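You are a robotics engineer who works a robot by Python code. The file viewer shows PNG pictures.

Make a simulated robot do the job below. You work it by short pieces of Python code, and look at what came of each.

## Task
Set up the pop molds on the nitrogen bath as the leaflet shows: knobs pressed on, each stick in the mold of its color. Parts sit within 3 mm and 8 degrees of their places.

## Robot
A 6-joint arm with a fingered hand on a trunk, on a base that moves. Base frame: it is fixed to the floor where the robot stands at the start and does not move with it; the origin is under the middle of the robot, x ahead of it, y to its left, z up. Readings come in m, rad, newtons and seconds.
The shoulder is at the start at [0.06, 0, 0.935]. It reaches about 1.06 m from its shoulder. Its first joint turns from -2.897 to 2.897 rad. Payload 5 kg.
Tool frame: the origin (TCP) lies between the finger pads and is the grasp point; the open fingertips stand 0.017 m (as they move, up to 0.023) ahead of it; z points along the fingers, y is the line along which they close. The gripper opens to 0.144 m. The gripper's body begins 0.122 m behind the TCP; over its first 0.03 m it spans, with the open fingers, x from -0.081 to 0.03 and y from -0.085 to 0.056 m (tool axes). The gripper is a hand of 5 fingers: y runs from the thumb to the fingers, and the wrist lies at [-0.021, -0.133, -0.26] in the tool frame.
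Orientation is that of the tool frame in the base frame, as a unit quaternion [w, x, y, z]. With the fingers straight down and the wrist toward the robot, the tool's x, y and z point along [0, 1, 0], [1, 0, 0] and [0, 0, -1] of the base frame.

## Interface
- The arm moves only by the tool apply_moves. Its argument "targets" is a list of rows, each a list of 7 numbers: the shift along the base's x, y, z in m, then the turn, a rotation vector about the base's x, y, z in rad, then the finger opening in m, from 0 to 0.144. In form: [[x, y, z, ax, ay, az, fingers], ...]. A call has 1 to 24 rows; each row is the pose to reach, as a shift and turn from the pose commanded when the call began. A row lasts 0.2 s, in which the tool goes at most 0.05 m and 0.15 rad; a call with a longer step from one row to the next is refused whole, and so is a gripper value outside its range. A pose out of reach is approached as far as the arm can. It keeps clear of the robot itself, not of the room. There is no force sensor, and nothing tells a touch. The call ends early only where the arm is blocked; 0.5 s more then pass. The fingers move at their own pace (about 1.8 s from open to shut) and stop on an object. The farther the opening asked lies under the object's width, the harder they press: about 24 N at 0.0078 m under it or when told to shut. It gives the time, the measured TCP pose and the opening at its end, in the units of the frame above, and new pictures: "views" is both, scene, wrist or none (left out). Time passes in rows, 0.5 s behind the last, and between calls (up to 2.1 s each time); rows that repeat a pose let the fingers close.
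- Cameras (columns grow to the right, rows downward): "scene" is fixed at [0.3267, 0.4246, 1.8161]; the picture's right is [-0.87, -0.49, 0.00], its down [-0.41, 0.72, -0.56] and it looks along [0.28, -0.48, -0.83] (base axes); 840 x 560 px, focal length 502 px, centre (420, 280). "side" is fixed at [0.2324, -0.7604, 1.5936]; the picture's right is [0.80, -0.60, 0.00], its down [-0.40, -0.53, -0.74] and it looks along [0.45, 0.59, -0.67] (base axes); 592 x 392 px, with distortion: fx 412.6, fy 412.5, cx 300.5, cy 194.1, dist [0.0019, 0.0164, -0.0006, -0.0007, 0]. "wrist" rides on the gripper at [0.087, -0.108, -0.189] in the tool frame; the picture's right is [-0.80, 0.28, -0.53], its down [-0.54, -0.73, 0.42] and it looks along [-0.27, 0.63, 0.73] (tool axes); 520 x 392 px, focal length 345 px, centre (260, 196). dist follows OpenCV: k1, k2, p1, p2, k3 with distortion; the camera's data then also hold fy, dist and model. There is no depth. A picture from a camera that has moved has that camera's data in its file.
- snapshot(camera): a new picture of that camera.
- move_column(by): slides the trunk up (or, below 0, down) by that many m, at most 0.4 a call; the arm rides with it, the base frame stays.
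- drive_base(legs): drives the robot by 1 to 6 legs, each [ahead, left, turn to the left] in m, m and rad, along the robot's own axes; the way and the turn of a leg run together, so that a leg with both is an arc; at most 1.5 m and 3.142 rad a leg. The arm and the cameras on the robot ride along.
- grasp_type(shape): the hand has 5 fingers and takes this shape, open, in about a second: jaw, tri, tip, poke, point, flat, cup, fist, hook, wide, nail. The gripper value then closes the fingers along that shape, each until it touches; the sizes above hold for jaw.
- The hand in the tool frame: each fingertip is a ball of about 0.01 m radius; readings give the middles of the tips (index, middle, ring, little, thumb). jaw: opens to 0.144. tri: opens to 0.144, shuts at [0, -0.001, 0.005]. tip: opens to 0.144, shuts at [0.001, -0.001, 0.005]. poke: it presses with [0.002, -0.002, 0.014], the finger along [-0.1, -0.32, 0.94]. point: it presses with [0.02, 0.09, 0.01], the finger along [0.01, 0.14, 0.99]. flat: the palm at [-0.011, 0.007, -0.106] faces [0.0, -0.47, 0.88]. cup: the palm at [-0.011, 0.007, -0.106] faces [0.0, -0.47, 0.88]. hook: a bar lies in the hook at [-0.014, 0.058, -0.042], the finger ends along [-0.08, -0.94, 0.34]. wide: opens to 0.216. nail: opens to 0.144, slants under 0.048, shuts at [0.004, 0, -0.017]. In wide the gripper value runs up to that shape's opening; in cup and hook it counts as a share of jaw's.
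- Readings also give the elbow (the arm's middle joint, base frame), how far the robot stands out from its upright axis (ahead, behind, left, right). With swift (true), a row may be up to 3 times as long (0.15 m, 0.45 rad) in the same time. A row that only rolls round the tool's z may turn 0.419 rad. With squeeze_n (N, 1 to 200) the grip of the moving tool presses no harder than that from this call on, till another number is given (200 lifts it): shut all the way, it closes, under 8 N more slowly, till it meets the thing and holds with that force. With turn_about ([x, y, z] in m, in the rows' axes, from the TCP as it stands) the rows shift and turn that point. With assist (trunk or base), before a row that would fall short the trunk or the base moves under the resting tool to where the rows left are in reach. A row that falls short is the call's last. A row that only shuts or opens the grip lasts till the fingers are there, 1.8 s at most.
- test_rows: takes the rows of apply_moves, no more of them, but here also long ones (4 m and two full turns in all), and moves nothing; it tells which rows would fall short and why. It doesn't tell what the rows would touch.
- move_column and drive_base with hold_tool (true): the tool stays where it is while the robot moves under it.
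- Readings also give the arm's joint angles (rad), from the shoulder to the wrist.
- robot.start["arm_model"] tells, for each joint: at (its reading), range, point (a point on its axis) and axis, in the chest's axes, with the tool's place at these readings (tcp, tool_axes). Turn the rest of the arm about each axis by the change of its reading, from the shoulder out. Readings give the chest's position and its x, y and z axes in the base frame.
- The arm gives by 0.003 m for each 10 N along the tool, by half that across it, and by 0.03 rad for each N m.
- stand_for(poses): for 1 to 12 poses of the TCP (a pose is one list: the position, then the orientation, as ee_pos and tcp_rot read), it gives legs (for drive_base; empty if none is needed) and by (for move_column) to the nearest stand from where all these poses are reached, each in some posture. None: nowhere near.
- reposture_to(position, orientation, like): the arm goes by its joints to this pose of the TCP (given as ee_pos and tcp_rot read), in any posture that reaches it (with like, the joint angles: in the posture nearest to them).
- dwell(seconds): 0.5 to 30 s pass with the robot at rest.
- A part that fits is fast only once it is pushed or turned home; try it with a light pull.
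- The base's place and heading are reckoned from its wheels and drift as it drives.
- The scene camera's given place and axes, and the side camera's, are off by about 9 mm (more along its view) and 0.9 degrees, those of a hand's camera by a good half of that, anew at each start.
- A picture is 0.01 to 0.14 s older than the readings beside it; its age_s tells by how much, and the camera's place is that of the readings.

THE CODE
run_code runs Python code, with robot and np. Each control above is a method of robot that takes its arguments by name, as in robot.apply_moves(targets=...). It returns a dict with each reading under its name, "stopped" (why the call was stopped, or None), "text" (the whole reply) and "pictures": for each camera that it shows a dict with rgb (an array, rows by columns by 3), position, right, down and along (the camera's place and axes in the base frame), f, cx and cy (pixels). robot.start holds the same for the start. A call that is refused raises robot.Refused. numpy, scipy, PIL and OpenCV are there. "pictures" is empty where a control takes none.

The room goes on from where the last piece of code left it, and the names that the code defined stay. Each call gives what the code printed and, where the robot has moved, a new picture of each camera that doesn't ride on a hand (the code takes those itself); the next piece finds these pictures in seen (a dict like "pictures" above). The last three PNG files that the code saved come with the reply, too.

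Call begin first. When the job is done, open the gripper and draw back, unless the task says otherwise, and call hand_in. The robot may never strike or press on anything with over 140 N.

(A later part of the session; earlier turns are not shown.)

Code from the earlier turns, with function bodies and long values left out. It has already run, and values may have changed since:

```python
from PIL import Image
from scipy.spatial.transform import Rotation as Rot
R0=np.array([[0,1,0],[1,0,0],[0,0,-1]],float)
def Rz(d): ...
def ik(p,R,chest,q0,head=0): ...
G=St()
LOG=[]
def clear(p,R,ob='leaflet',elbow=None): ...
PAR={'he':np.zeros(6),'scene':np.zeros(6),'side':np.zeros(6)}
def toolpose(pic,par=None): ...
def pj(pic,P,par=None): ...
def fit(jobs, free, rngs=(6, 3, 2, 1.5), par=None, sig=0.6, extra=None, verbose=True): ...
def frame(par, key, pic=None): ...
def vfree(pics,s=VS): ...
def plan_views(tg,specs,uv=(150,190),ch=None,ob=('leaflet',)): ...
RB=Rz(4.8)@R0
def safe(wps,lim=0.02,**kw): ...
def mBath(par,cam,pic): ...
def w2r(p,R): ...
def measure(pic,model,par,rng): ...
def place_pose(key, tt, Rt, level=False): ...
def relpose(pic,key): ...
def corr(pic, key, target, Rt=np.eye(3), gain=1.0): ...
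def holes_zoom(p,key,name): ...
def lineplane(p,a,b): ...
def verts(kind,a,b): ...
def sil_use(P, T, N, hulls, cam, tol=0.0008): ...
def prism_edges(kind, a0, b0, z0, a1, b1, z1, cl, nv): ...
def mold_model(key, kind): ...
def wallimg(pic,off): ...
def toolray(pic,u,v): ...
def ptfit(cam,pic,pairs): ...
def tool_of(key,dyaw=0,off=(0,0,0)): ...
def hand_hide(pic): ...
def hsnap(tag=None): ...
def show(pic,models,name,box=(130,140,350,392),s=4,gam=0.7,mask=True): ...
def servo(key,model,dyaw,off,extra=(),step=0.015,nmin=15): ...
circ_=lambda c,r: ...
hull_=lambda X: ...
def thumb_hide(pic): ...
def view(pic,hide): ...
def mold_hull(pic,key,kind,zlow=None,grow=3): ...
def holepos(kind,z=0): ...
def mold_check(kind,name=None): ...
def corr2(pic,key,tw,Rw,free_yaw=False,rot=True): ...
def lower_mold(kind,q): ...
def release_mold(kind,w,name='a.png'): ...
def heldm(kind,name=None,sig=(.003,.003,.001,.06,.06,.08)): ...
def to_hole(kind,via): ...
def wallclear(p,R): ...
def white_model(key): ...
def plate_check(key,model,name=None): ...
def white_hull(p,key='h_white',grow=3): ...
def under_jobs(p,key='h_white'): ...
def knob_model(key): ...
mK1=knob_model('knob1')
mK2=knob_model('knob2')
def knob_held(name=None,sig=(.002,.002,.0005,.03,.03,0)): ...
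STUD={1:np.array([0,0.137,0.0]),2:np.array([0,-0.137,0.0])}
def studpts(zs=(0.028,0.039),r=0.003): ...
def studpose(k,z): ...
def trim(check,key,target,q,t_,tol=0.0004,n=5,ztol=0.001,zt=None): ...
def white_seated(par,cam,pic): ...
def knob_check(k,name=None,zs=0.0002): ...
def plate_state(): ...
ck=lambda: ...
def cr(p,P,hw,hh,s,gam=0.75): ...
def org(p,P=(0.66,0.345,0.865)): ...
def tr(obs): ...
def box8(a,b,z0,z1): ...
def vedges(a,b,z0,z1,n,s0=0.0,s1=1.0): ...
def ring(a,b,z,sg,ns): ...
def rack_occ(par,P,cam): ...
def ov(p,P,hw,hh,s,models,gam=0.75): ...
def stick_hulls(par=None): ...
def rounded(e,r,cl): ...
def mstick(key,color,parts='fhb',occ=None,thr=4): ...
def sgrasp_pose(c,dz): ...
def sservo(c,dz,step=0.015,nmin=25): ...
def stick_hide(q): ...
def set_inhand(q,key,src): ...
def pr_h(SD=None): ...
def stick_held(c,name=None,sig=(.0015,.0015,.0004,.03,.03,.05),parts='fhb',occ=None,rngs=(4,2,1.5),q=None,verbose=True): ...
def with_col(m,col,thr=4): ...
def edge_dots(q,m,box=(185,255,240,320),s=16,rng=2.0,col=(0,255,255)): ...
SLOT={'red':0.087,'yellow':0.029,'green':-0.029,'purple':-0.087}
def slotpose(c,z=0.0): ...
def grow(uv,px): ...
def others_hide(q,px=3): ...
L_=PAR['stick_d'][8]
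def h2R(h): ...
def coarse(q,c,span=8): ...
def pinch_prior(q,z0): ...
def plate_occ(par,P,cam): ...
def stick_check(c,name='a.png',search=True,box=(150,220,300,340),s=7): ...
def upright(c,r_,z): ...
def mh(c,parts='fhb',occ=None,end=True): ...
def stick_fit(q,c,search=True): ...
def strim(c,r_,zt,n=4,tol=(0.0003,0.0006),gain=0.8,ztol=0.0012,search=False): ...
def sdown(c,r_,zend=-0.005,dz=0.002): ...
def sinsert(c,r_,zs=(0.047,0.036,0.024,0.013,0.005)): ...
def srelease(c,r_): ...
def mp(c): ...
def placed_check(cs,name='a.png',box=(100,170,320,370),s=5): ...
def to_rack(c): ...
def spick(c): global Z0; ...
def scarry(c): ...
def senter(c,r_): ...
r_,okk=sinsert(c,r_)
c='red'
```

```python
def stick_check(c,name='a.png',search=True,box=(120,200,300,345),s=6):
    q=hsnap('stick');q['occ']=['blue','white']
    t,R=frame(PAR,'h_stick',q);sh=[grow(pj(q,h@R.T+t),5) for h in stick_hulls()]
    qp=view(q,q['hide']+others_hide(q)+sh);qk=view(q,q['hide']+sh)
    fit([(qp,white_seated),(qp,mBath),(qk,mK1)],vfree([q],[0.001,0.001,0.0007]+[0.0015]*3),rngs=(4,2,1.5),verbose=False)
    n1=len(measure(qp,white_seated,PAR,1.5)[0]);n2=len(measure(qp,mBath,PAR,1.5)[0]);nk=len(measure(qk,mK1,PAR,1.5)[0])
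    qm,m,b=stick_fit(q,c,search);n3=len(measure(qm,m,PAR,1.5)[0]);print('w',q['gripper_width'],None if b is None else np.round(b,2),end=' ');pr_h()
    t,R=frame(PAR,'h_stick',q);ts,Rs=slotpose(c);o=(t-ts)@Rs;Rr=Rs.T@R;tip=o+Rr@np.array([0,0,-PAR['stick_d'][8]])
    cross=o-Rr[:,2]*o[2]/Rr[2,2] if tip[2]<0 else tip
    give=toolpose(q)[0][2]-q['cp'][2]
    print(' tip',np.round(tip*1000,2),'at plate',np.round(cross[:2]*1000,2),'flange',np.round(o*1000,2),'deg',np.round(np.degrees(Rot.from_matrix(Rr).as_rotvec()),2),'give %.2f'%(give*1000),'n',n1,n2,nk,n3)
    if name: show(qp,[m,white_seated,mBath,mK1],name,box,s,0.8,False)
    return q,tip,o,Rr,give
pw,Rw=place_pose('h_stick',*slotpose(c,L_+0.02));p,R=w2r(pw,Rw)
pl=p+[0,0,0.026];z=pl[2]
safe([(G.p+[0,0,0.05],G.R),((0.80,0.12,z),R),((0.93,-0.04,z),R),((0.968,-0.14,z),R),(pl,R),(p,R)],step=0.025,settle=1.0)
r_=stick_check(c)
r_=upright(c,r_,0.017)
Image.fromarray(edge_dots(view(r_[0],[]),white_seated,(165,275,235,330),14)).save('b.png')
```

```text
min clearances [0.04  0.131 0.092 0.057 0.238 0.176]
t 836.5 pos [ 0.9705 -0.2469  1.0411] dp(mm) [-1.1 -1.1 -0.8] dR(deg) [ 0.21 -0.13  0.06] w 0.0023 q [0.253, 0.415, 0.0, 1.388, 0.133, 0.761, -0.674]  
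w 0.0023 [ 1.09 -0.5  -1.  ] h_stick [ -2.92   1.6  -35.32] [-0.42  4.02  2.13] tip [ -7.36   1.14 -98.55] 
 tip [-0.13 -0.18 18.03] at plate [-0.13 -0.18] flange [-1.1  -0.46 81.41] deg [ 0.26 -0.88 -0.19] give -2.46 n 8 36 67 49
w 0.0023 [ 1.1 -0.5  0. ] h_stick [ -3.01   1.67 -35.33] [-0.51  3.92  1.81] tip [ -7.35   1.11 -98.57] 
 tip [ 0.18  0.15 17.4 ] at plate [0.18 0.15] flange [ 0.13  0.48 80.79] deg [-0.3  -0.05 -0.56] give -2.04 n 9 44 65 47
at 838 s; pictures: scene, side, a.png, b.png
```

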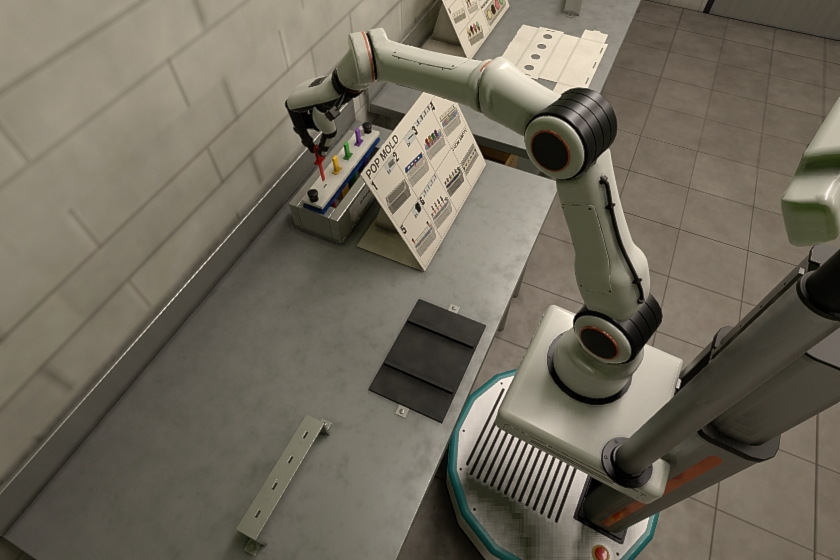

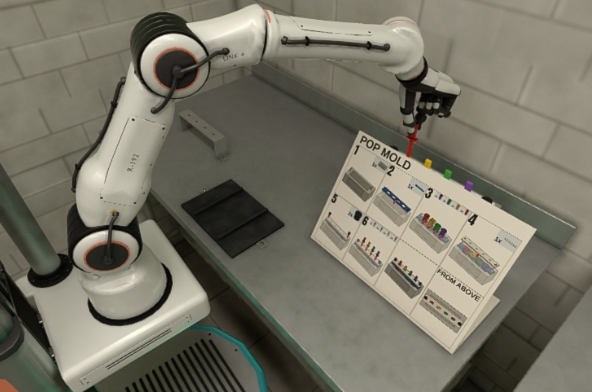

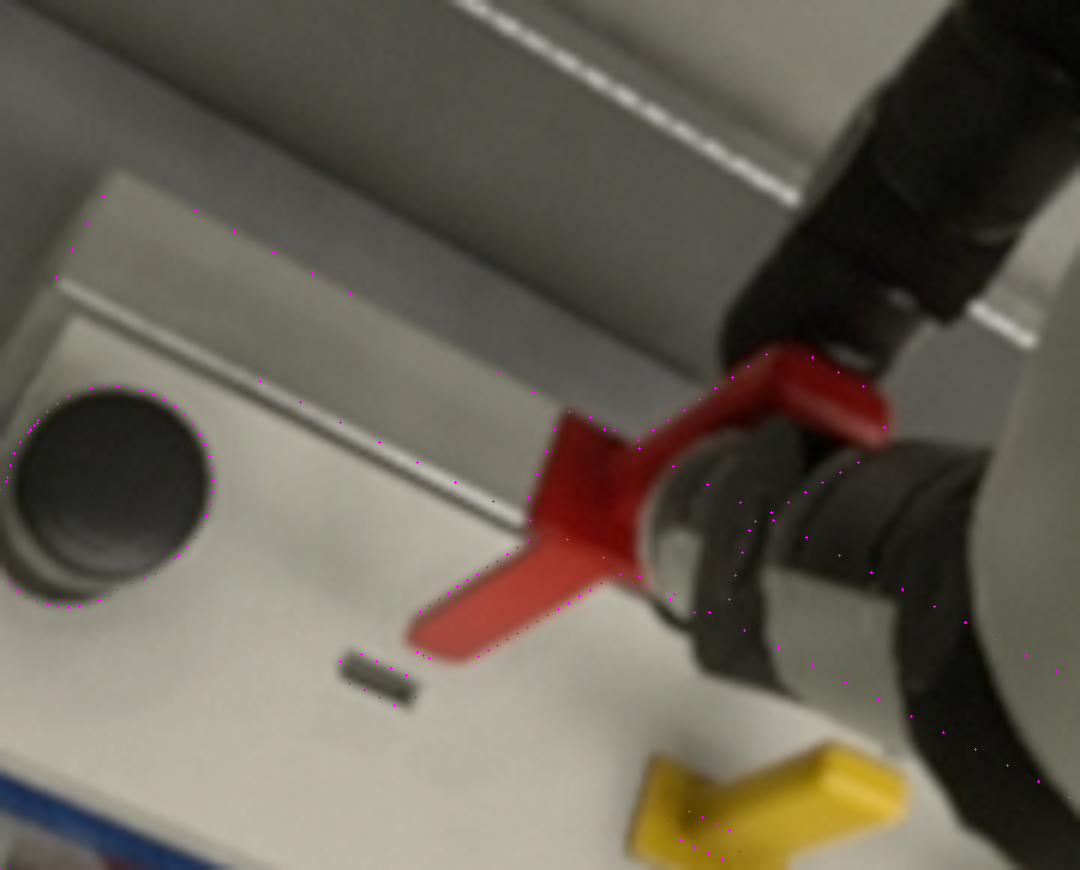

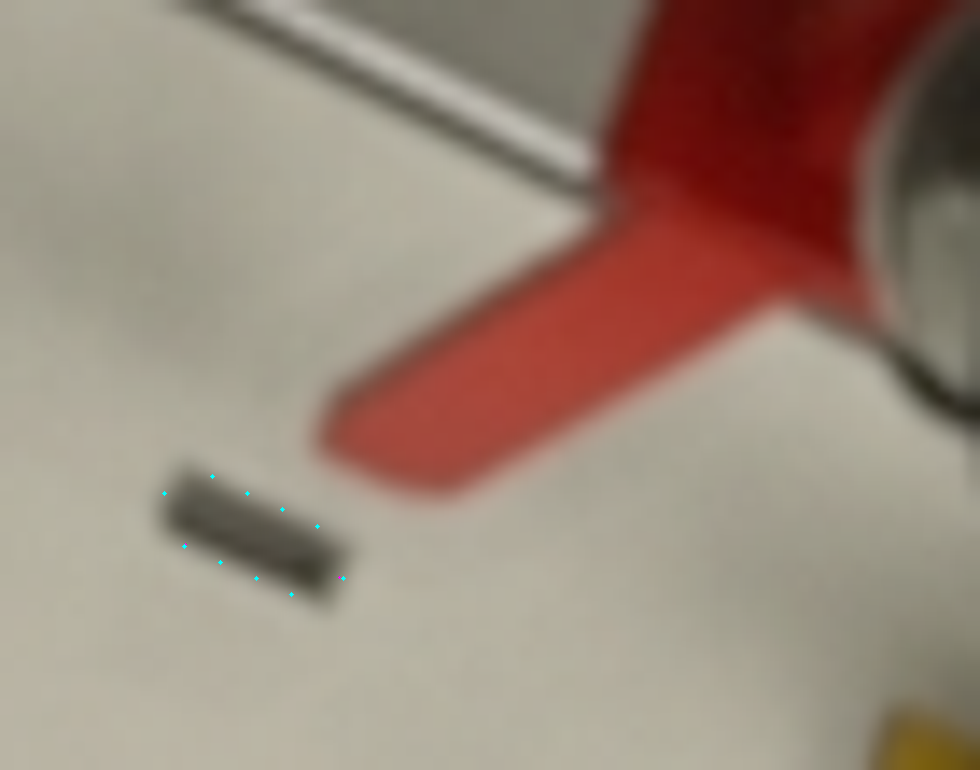

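```python
r_,okk=senter(c,r_)
```

```text
w 0.0023 None h_stick [ -3.1    1.73 -35.33] [-0.5   3.93  1.78] tip [ -7.45   1.18 -98.57] 
 tip [ 0.11 -0.08  7.24] at plate [ 0.11 -0.08] flange [ 0.09  0.25 70.64] deg [-0.3  -0.03 -0.59] give -1.79 n 3 38 66 41
w 0.0023 None h_stick [ -3.16   1.78 -35.33] [-0.49  3.95  1.75] tip [ -7.52   1.24 -98.57] 
 tip [1.05 0.13 3.16] at plate [1.05 0.13] flange [ 0.99  0.44 66.55] deg [-0.28 -0.06 -0.64] give -1.62 n 1 39 62 41
w 0.0023 None h_stick [ -3.19   1.79 -35.33] [-0.47  3.95  1.73] tip [ -7.56   1.27 -98.57] 
 tip [-0.23  0.2   3.41] at plate [-0.23  0.2 ] flange [-0.25  0.51 66.8 ] deg [-0.29 -0.01 -0.64] give -1.22 n 1 40 65 41
w 0.0023 None h_stick [ -3.21   1.8  -35.33] [-0.46  3.97  1.7 ] tip [ -7.59   1.29 -98.56] 
 tip [-0.35  0.14  1.03] at plate [-0.35  0.14] flange [-0.34  0.46 64.42] deg [-0.28  0.01 -0.66] give -1.60 n 1 40 65 41
w 0.0023 None h_stick [ -3.21   1.79 -35.32] [-0.44  3.98  1.67] tip [ -7.61   1.31 -98.56] 
 tip [ 0.01  0.01 -2.37] at plate [0.01 0.02] flange [ 0.1   0.29 61.02] deg [-0.25  0.08 -0.64] give -3.00 n 1 40 66 41
w 0.0023 None h_stick [ -3.2    1.8  -35.32] [-0.43  4.    1.65] tip [ -7.62   1.32 -98.55] 
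 tip [-0.25  0.46 -3.61] at plate [-0.24  0.47] flange [-0.18  0.73 59.78] deg [-0.25  0.06 -0.71] give -2.25 n 1 40 64 40
w 0.0023 None h_stick [ -3.2    1.81 -35.31] [-0.44  4.03  1.62] tip [ -7.65   1.32 -98.55] 
 tip [ 0.01 -0.28 -5.81] at plate [ 0.02 -0.25] flange [ 0.12  0.03 57.58] deg [-0.28  0.1  -0.73] give -2.45 n 1 41 62 39
True
at 845 s; pictures: scene, side, a.png, b.png
```

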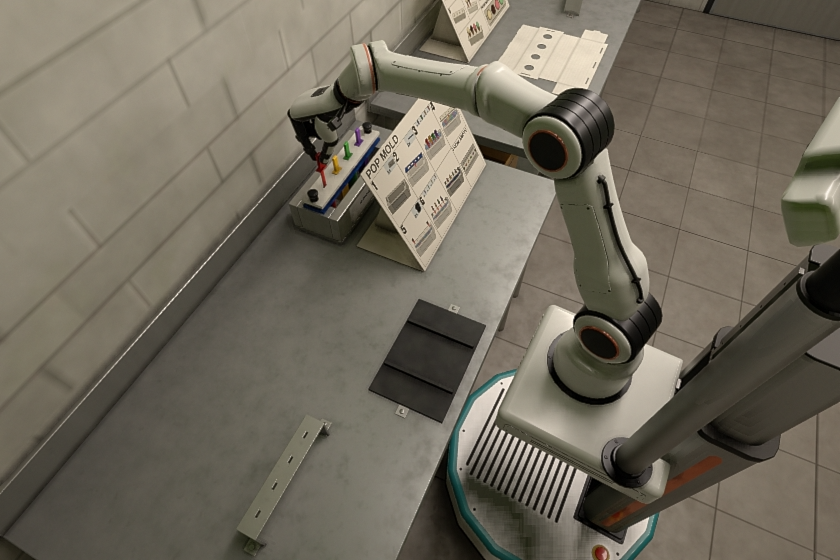

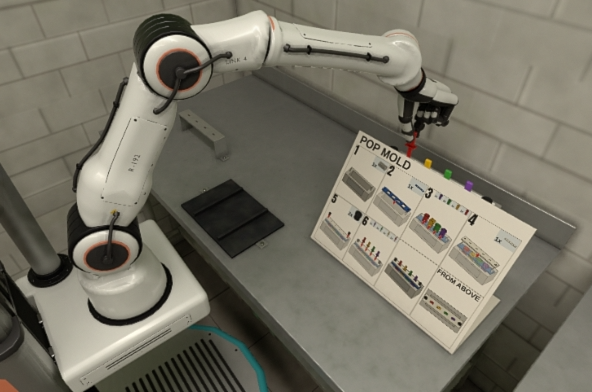

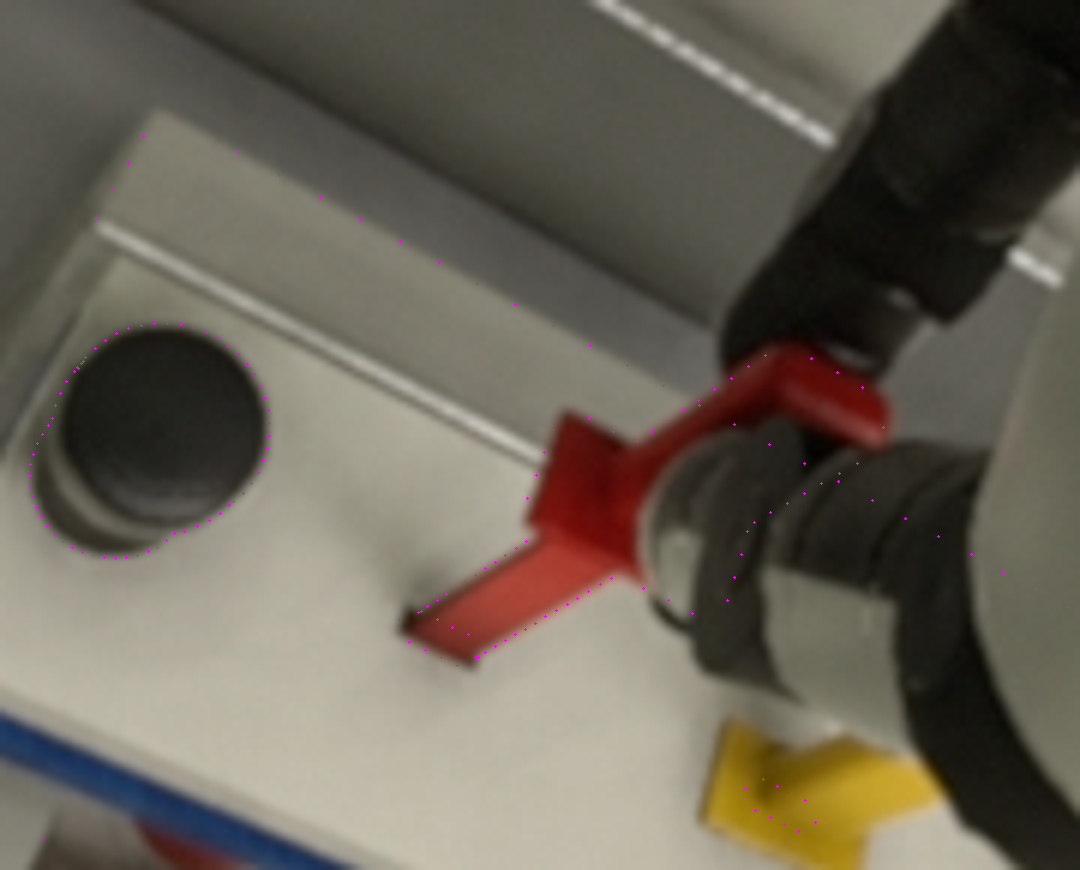

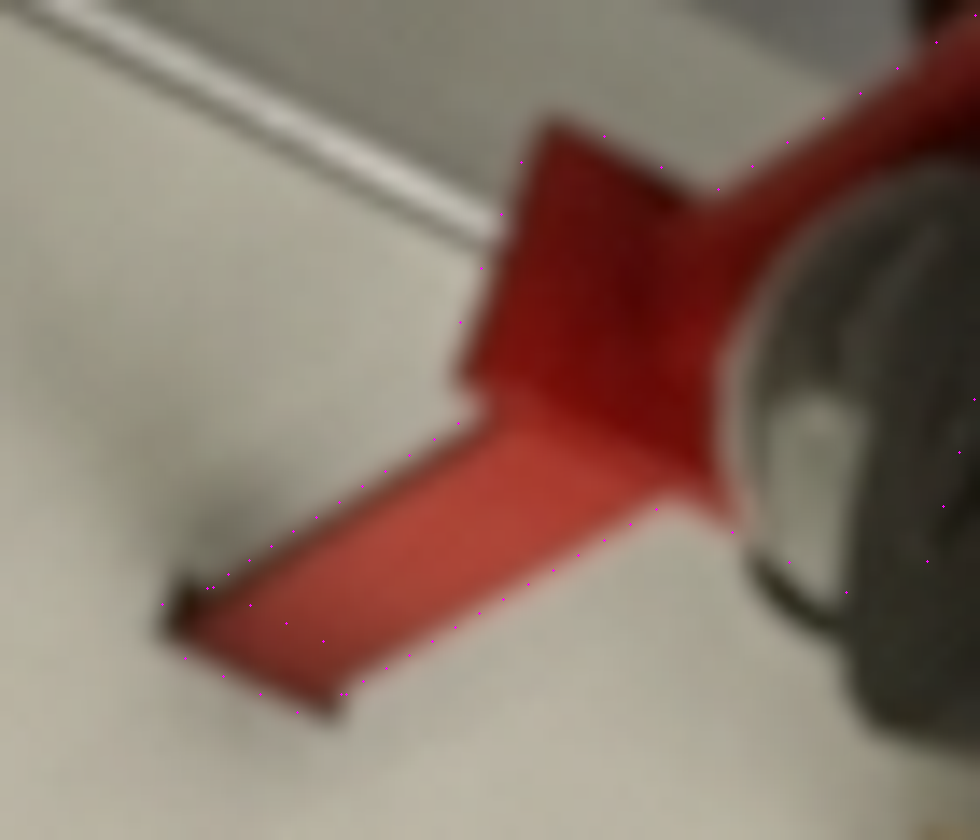

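```python
r_,okk=sinsert(c,r_);print(okk)
if okk: q=srelease(c,r_)
```

```text
w 0.0023 None h_stick [ -3.27   1.75 -35.31] [-0.49  4.08  1.6 ] tip [ -7.78   1.2  -98.54] 
 tip [  0.78  -0.77 -16.6 ] at plate [ 0.72 -0.75] flange [ 0.55 -0.69 46.79] deg [-0.07 -0.21  0.25] give -2.66 n 0 40 65 32
w 0.0023 None h_stick [ -3.33   1.68 -35.31] [-0.53  4.12  1.59] tip [ -7.88   1.1  -98.53] 
 tip [ -0.39   0.58 -26.88] at plate [-0.46  0.64] flange [-0.55  0.71 36.51] deg [-0.12 -0.15  0.26] give -2.14 n 0 44 67 25
w 0.0023 None h_stick [ -3.24   1.61 -35.3 ] [-0.54  4.14  1.58] tip [ -7.82   1.01 -98.52] 
 tip [ -0.6    0.71 -39.78] at plate [-0.69  0.81] flange [-0.75  0.88 23.61] deg [-0.15 -0.14  0.22] give -2.55 n 0 45 71 16
w 0.0023 None h_stick [ -3.12   1.78 -35.3 ] [-0.53  4.14  1.57] tip [ -7.69   1.2  -98.52] 
 tip [  0.14  -1.39 -50.27] at plate [ 0.01 -1.29] flange [-0.03 -1.27 13.12] deg [-0.11 -0.15  0.19] give -2.44 n 0 48 69 12
w 0.0023 None h_stick [ -3.13   1.83 -35.3 ] [-0.5   4.12  1.56] tip [ -7.69   1.28 -98.52] 
 tip [  0.47   0.43 -57.53] at plate [0.31 0.53] flange [0.29 0.54 5.86] deg [-0.1  -0.16  0.19] give -1.58 n 0 47 70 13
True
w 0.0023 None h_stick [ -3.08   1.71 -35.29] [-0.45  4.11  1.55] tip [ -7.62   1.21 -98.52] 
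 tip [  0.25   0.24 -62.5 ] at plate [0.07 0.32] flange [0.07 0.32 0.89] deg [-0.08 -0.16  0.22] give -1.30 n 0 46 70 9
w 0.0317 tips [[-0.0003, 0.0265, 0.0055], [-0.0133, -0.006, -0.0689], [-0.0356, -0.0101, -0.0777], [-0.0522, -0.0113, -0.0883], [0.0, -0.0268, 0.0045]] [-0.0011  0.0001 -0.0013]
n,med|r|: [(315, 0, None), (315, 50, 0.09)]
n,med|r|: [(315, 25, 0.14)]
red rel slot mm [-0.2  -0.04  0.76] deg [ 0.01  0.61 -0.67]
at 857 s; pictures: scene, side, a.png
```

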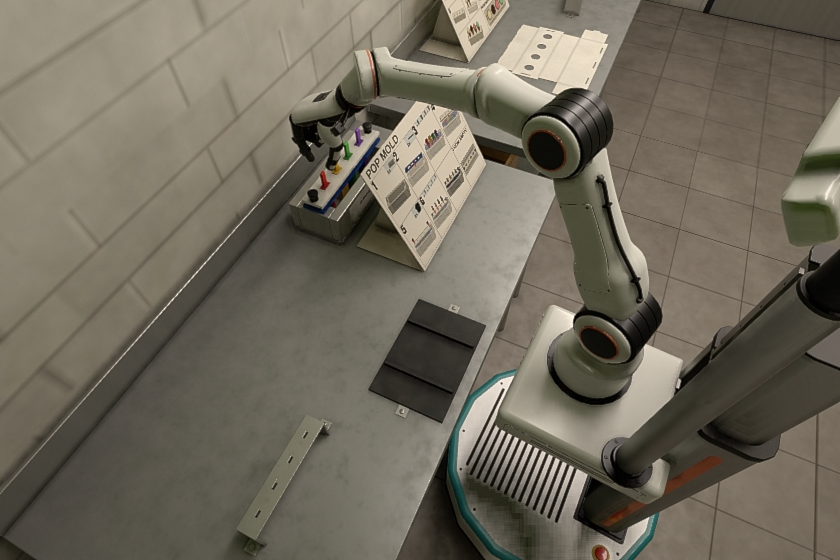

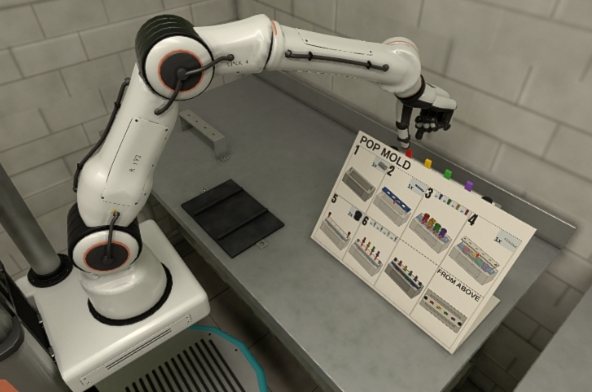

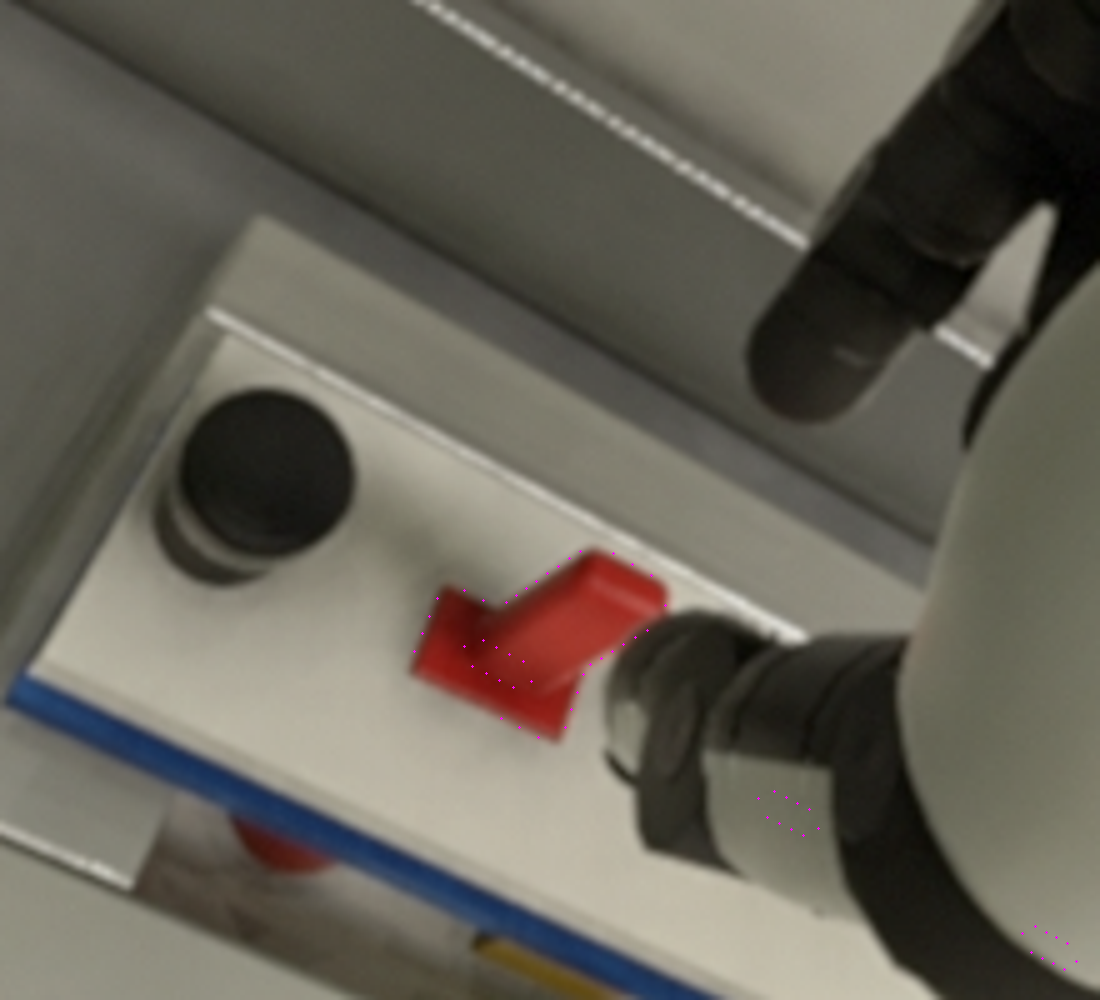

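```python
fin=[]
safe([(G.p+[0,0,0.06],RB)],step=0.02,quiet=True)
for p in [(0.975,-0.36,1.06),(0.99,-0.46,1.06),(0.975,-0.51,1.05)]:
    try:
        safe([(p,RB)],step=0.03,settle=0.8,quiet=True);q=hsnap('final');q['occ']=['blue','white'];fin.append(q)
    except RuntimeError as e: print(p,e)
for q in fin:
    qp=view(q,q['hide']+others_hide(q))
    fit([(qp,white_seated),(qp,mBath)],vfree([q],[0.001,0.001,0.0007]+[0.0015]*3),rngs=(4,2,1.5))
for c in SLOT:
    SD=fit([(q,mp(c)) for q in fin],{'p_'+c:[.002,.002,.002,.03,.03,.08]},rngs=(3,2,1.5))
    t,R=frame(PAR,'p_'+c);ts,Rs=slotpose(c);print(c,'rel slot mm',np.round((t-ts)@Rs*1000,2),'deg',np.round(np.degrees(Rot.from_matrix(Rs.T@R).as_rotvec()),2),np.round(SD['p_'+c][:3]*1000,2))
for k,m in((1,mK1),(2,mK2)):
    SD=fit([(q,m) for q in fin],{'knob%d'%k:[.002,.002,.002,.03,.03,0]},rngs=(3,2,1.5))
    t,R=relpose(fin[0],'knob%d'%k);print('knob',k,np.round((t-STUD[k])*1000,2),np.round(np.degrees(PAR['knob%d'%k][3:5]),2),np.round(SD['knob%d'%k][:3]*1000,2))
show(fin[1],[],'a.png',(0,100,330,392),4,0.8,False);show(fin[0],[],'b.png',(0,100,330,392),4,0.8,False);
```

```text
min clearances [0.047 0.119 0.083 0.062 0.226 0.166]
min clearances [0.044 0.155 0.117 0.064 0.227 0.167]
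min clearances [0.045 0.155 0.118 0.062 0.226 0.165]
min clearances [0.033 0.144 0.104 0.068 0.232 0.172]
would fall short: row 1 (row 1: the arm is stretched; short by 0.009 m and 0.0 rad; the last pose is in reach with the trunk moved by 0.05 m; with assist the robot looks for a place from which the rows are in reach)
(0.975, -0.51, 1.05) not in reach
n,med|r|: [(316, 4, 0.13), (316, 125, 0.1)]
n,med|r|: [(317, 5, 0.08), (317, 105, 0.14)]
n,med|r|: [(316, 36, 0.14), (317, 0, None)]
red rel slot mm [-0.91  0.18  2.55] deg [0.25 0.91 1.88] [0.53 0.24 1.53]
n,med|r|: [(316, 33, 0.27), (317, 16, 0.16)]
yellow rel slot mm [-0.4  -0.77  0.32] deg [-1.31  2.21  0.38] [0.36 0.14 0.66]
n,med|r|: [(316, 34, 0.15), (317, 34, 0.26)]
green rel slot mm [0.73 0.12 0.87] deg [0.9  1.26 0.91] [0.25 0.12 0.59]
n,med|r|: [(316, 1, 0.27), (317, 35, 0.13)]
purple rel slot mm [0.02 0.06 1.92] deg [-0.05  0.88  0.91] [0.5  0.2  1.39]
n,med|r|: [(316, 39, 0.06), (317, 0, None)]
knob 1 [ 0.51  0.48 28.01] [-0.57  0.68] [0.58 0.44 1.68]
n,med|r|: [(316, 16, 0.07), (317, 66, 0.1)]
knob 2 [ 0.15  0.25 28.77] [0.38 0.28] [0.32 0.32 0.98]
at 863 s; pictures: scene, side, a.png, b.png
```

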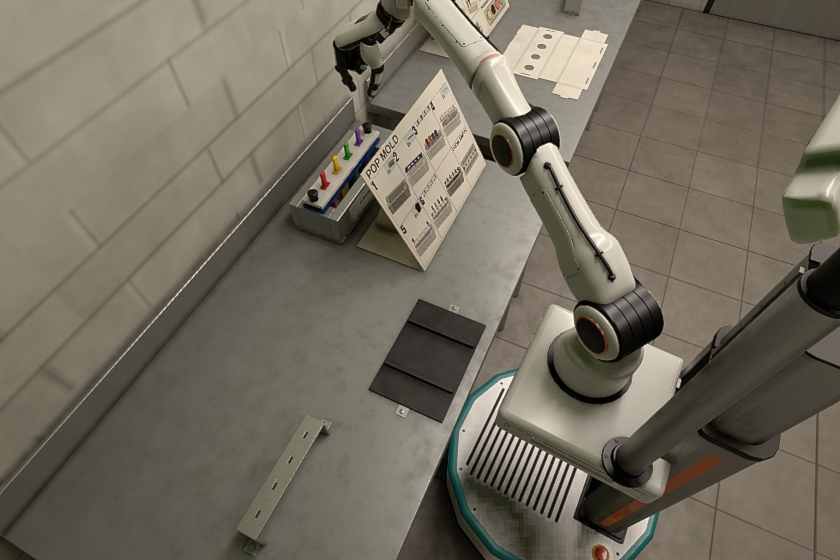

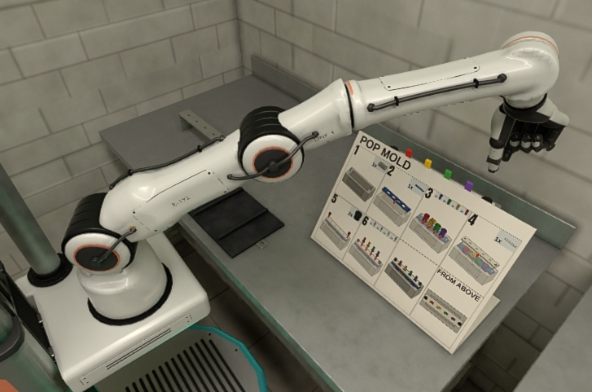

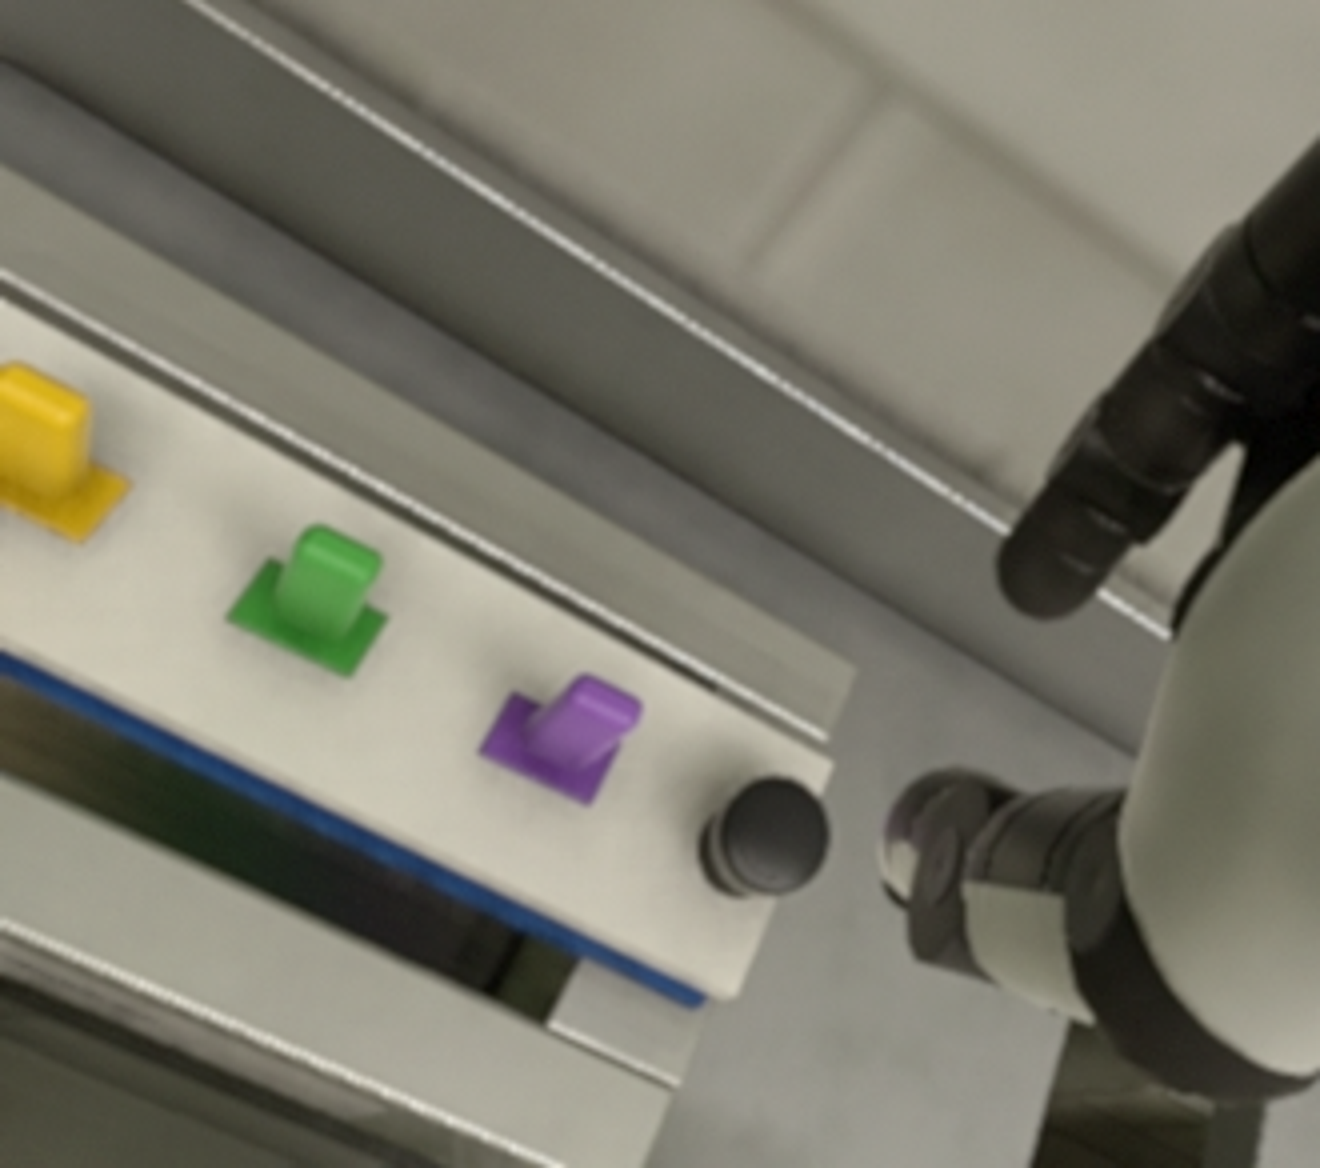

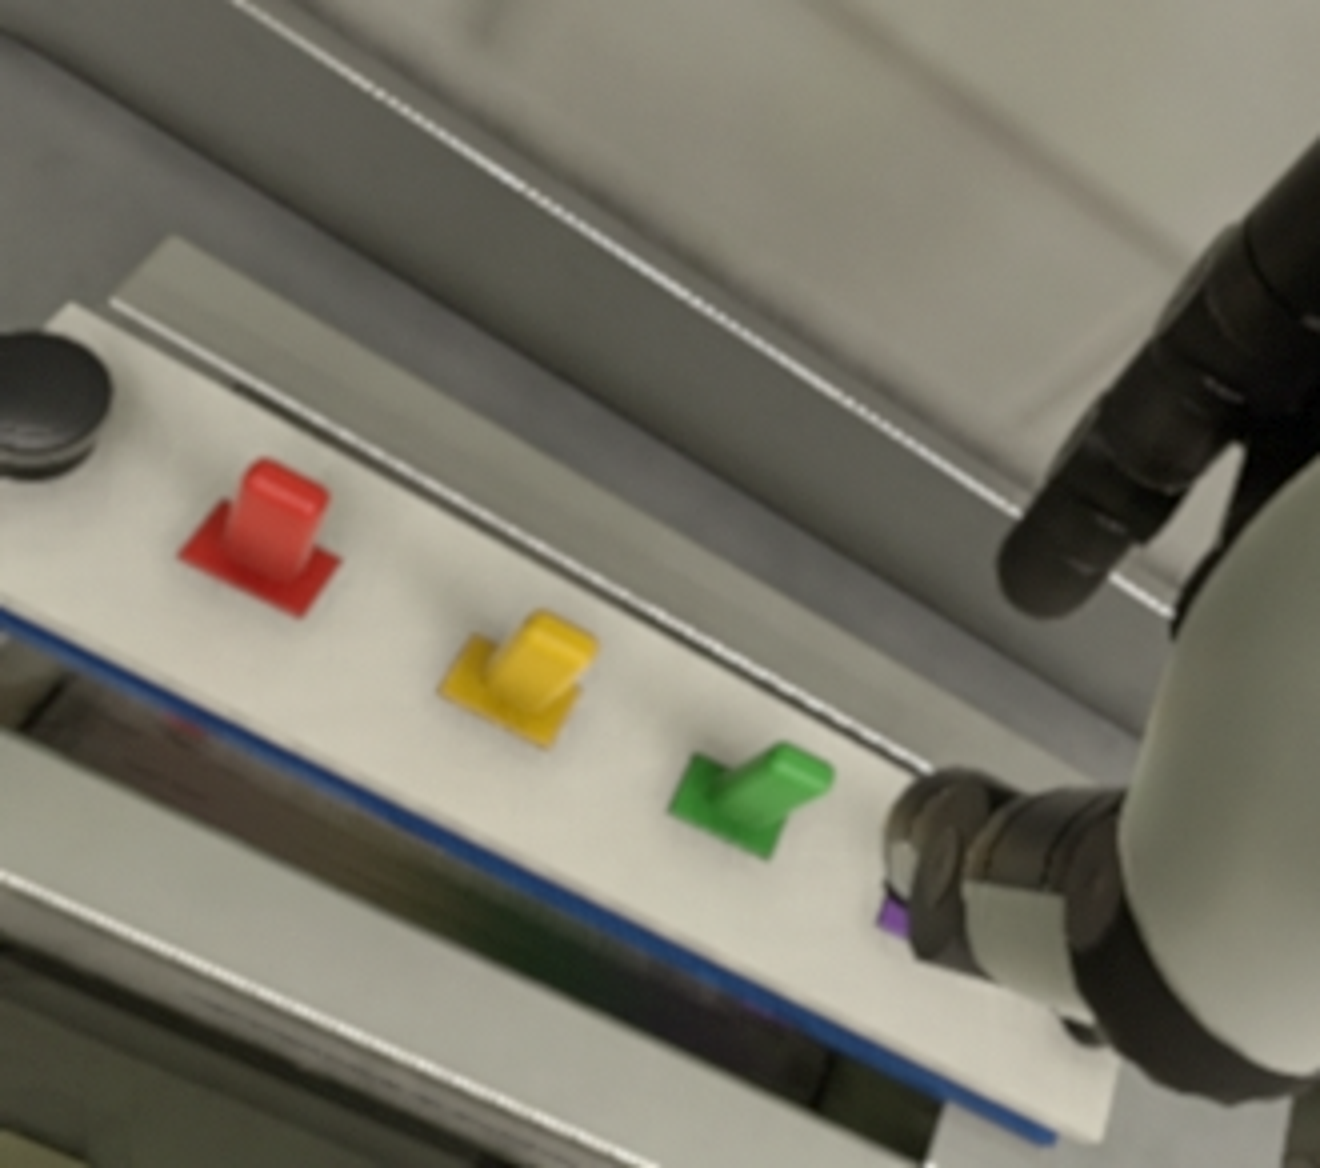

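```python
safe([((0.975,-0.30,1.06),RB),((0.966,-0.14,1.06),RB),((0.93,-0.02,1.06),RB),((0.85,0.05,1.05),RB)],step=0.035,settle=0.2,quiet=True)
tg=slotpose('yellow',0.01)[0]
vs=plan_views(tg,[(-50,0,0,0.50),(-60,0,0,0.50),(-60,-10,0,0.50),(-45,-8,0,0.52)],uv=(190,70),ob=('leaflet','wall'))
```

```text
min clearances [0.043 0.156 0.119 0.061 0.224 0.164]
(-50, 0, 0) [ 0.7019 -0.1721  1.0603] [-0.14 -0.25  0.    2.09 -0.97  1.21  0.94] 0.0 [array([0.019, 0.245, 0.186, 0.298]), array([0.343, 0.392, 0.422, 0.464])] low 1.045 xmax 0.773
(-60, 0, 0) [ 0.7283 -0.1258  1.0603] [-0.28 -0.09  0.    1.94 -1.08  1.43  1.14] 0.0 [array([0.006, 0.251, 0.184, 0.299]), array([0.325, 0.338, 0.385, 0.416])] low 1.045 xmax 0.786
(-60, -10, 0) [ 0.7193 -0.1102  1.0104] [-0.42 -0.06  0.    2.1  -1.3   1.41  1.46] 0.0 [array([0.012, 0.253, 0.187, 0.3  ]), array([0.332, 0.359, 0.405, 0.442])] low 0.979 xmax 0.778
(-45, -8, 0) [ 0.6679 -0.1753  1.031 ] [-0.21 -0.41  0.    2.34 -1.13  1.07  1.15] 0.0 [array([0.036, 0.263, 0.208, 0.317]), array([0.371, 0.454, 0.474, 0.529])] low 1.003 xmax 0.746
at 867 s; pictures: scene, side
```

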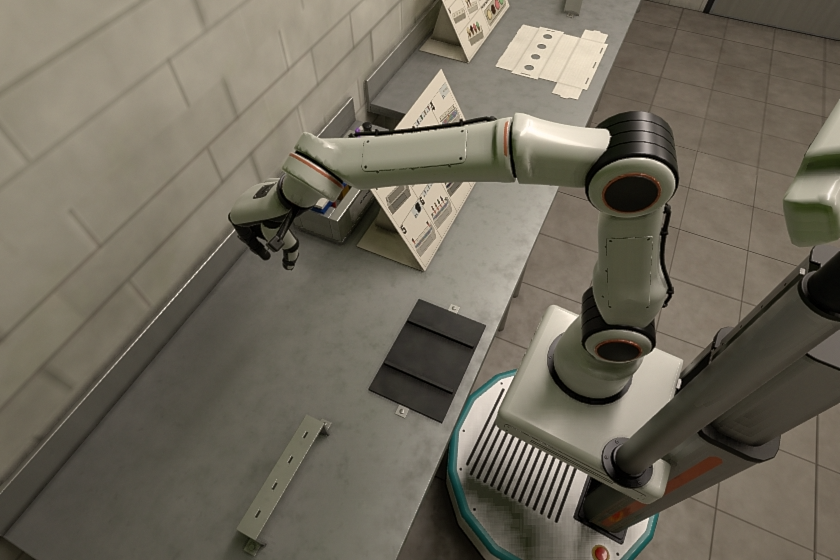

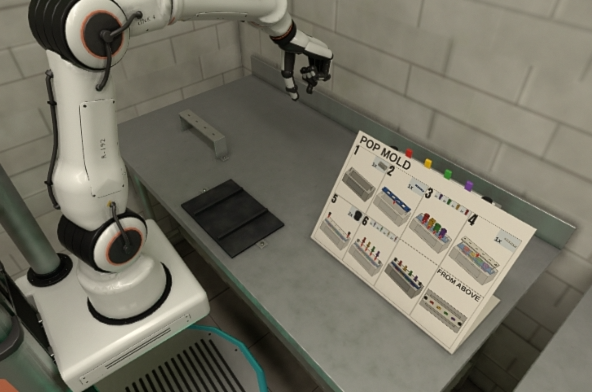

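```python
p=np.array([0.80,0.03,1.01]);R=Rz(-62)@R0
qq,e,pts=ik(p,R,np.array(G.last['chest position']),G.last['joint angles']);print(np.round(qq,2),e,clear(p,R,'leaflet',pts[3]),clear(p,R,'wall'))
safe([((0.80,0.06,1.03),Rz(-30)@R0),(p,R)],lim=0.05,step=0.03,settle=0.8)
q=hsnap('final');q['occ']=['blue','white'];fin.append(q)
qp=view(q,q['hide']+others_hide(q))
fit([(qp,white_seated),(qp,mBath)],vfree([q],[0.001,0.001,0.0007]+[0.002]*3),rngs=(4,2,1.5))
Image.fromarray(ov(q,slotpose('yellow',0.0)[0],85,70,8,[])).save('a.png')
rel_={'purple':251,'green':271,'yellow':294,'red':315}
for c in SLOT:
    PAR['p_'+c][2]=slotpose(c,0.0006)[0][2]
    SD=fit([(x,mp(c)) for x in fin+[LOG[rel_[c]]]],{'p_'+c:[.002,.002,.002,.03,.03,.08]},rngs=(2,1.5,1.5),verbose=False)
    t,R=frame(PAR,'p_'+c);ts,Rs=slotpose(c);print(c,'rel slot mm',np.round((t-ts)@Rs*1000,2),'deg',np.round(np.degrees(Rot.from_matrix(Rs.T@R).as_rotvec()),2),np.round(SD['p_'+c][:3]*1000,2))
for k,m,x0 in((1,mK1,211),(2,mK2,176)):
    SD=fit([(x,m) for x in fin+[LOG[x0]]],{'knob%d'%k:[.002,.002,.002,.03,.03,0]},rngs=(2,1.5,1.5),verbose=False)
    t,R=relpose(fin[0],'knob%d'%k);print('knob',k,np.round((t-STUD[k])*1000,2),np.round(np.degrees(PAR['knob%d'%k][3:5]),2),np.round(SD['knob%d'%k][:3]*1000,2))
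Image.fromarray(ov(q,slotpose('yellow',0.0)[0],85,70,8,[mp(c) for c in SLOT]+[mK1,mK2,mBath])).save('b.png')
```

```text
[-0.52  0.3   0.    1.59 -1.14  1.59  1.33] 4.80232290389056e-09 [0.102 0.322 0.241 0.346] [0.244 0.249 0.299]
min clearances [0.102 0.302 0.214 0.166 0.249 0.272]
t 870.7 pos [0.799  0.0301 1.0095] dp(mm) [-1.   0.1 -0.5] dR(deg) [-0.22 -0.06  0.02] w 0.0318 q [-0.517, 0.302, 0.0, 1.597, -1.141, 1.588, 1.33]  
n,med|r|: [(318, 2, 0.37), (318, 145, 0.1)]
red rel slot mm [-0.7   0.28  1.9 ] deg [0.11 0.63 1.03] [0.17 0.11 0.31]
yellow rel slot mm [-0.79 -0.7   1.3 ] deg [-0.97  2.17  1.03] [0.21 0.13 0.35]
green rel slot mm [0.4  0.16 1.51] deg [0.33 1.23 1.1 ] [0.18 0.11 0.35]
purple rel slot mm [-0.01  0.    1.23] deg [-0.03  0.75  1.59] [0.23 0.14 0.47]
knob 1 [ 0.06  0.27 29.17] [-0.32  0.17] [0.13 0.11 0.16]
knob 2 [-0.05  0.3  29.3 ] [-0.03 -0.17] [0.13 0.14 0.24]
at 871 s; pictures: scene, side, a.png, b.png
```

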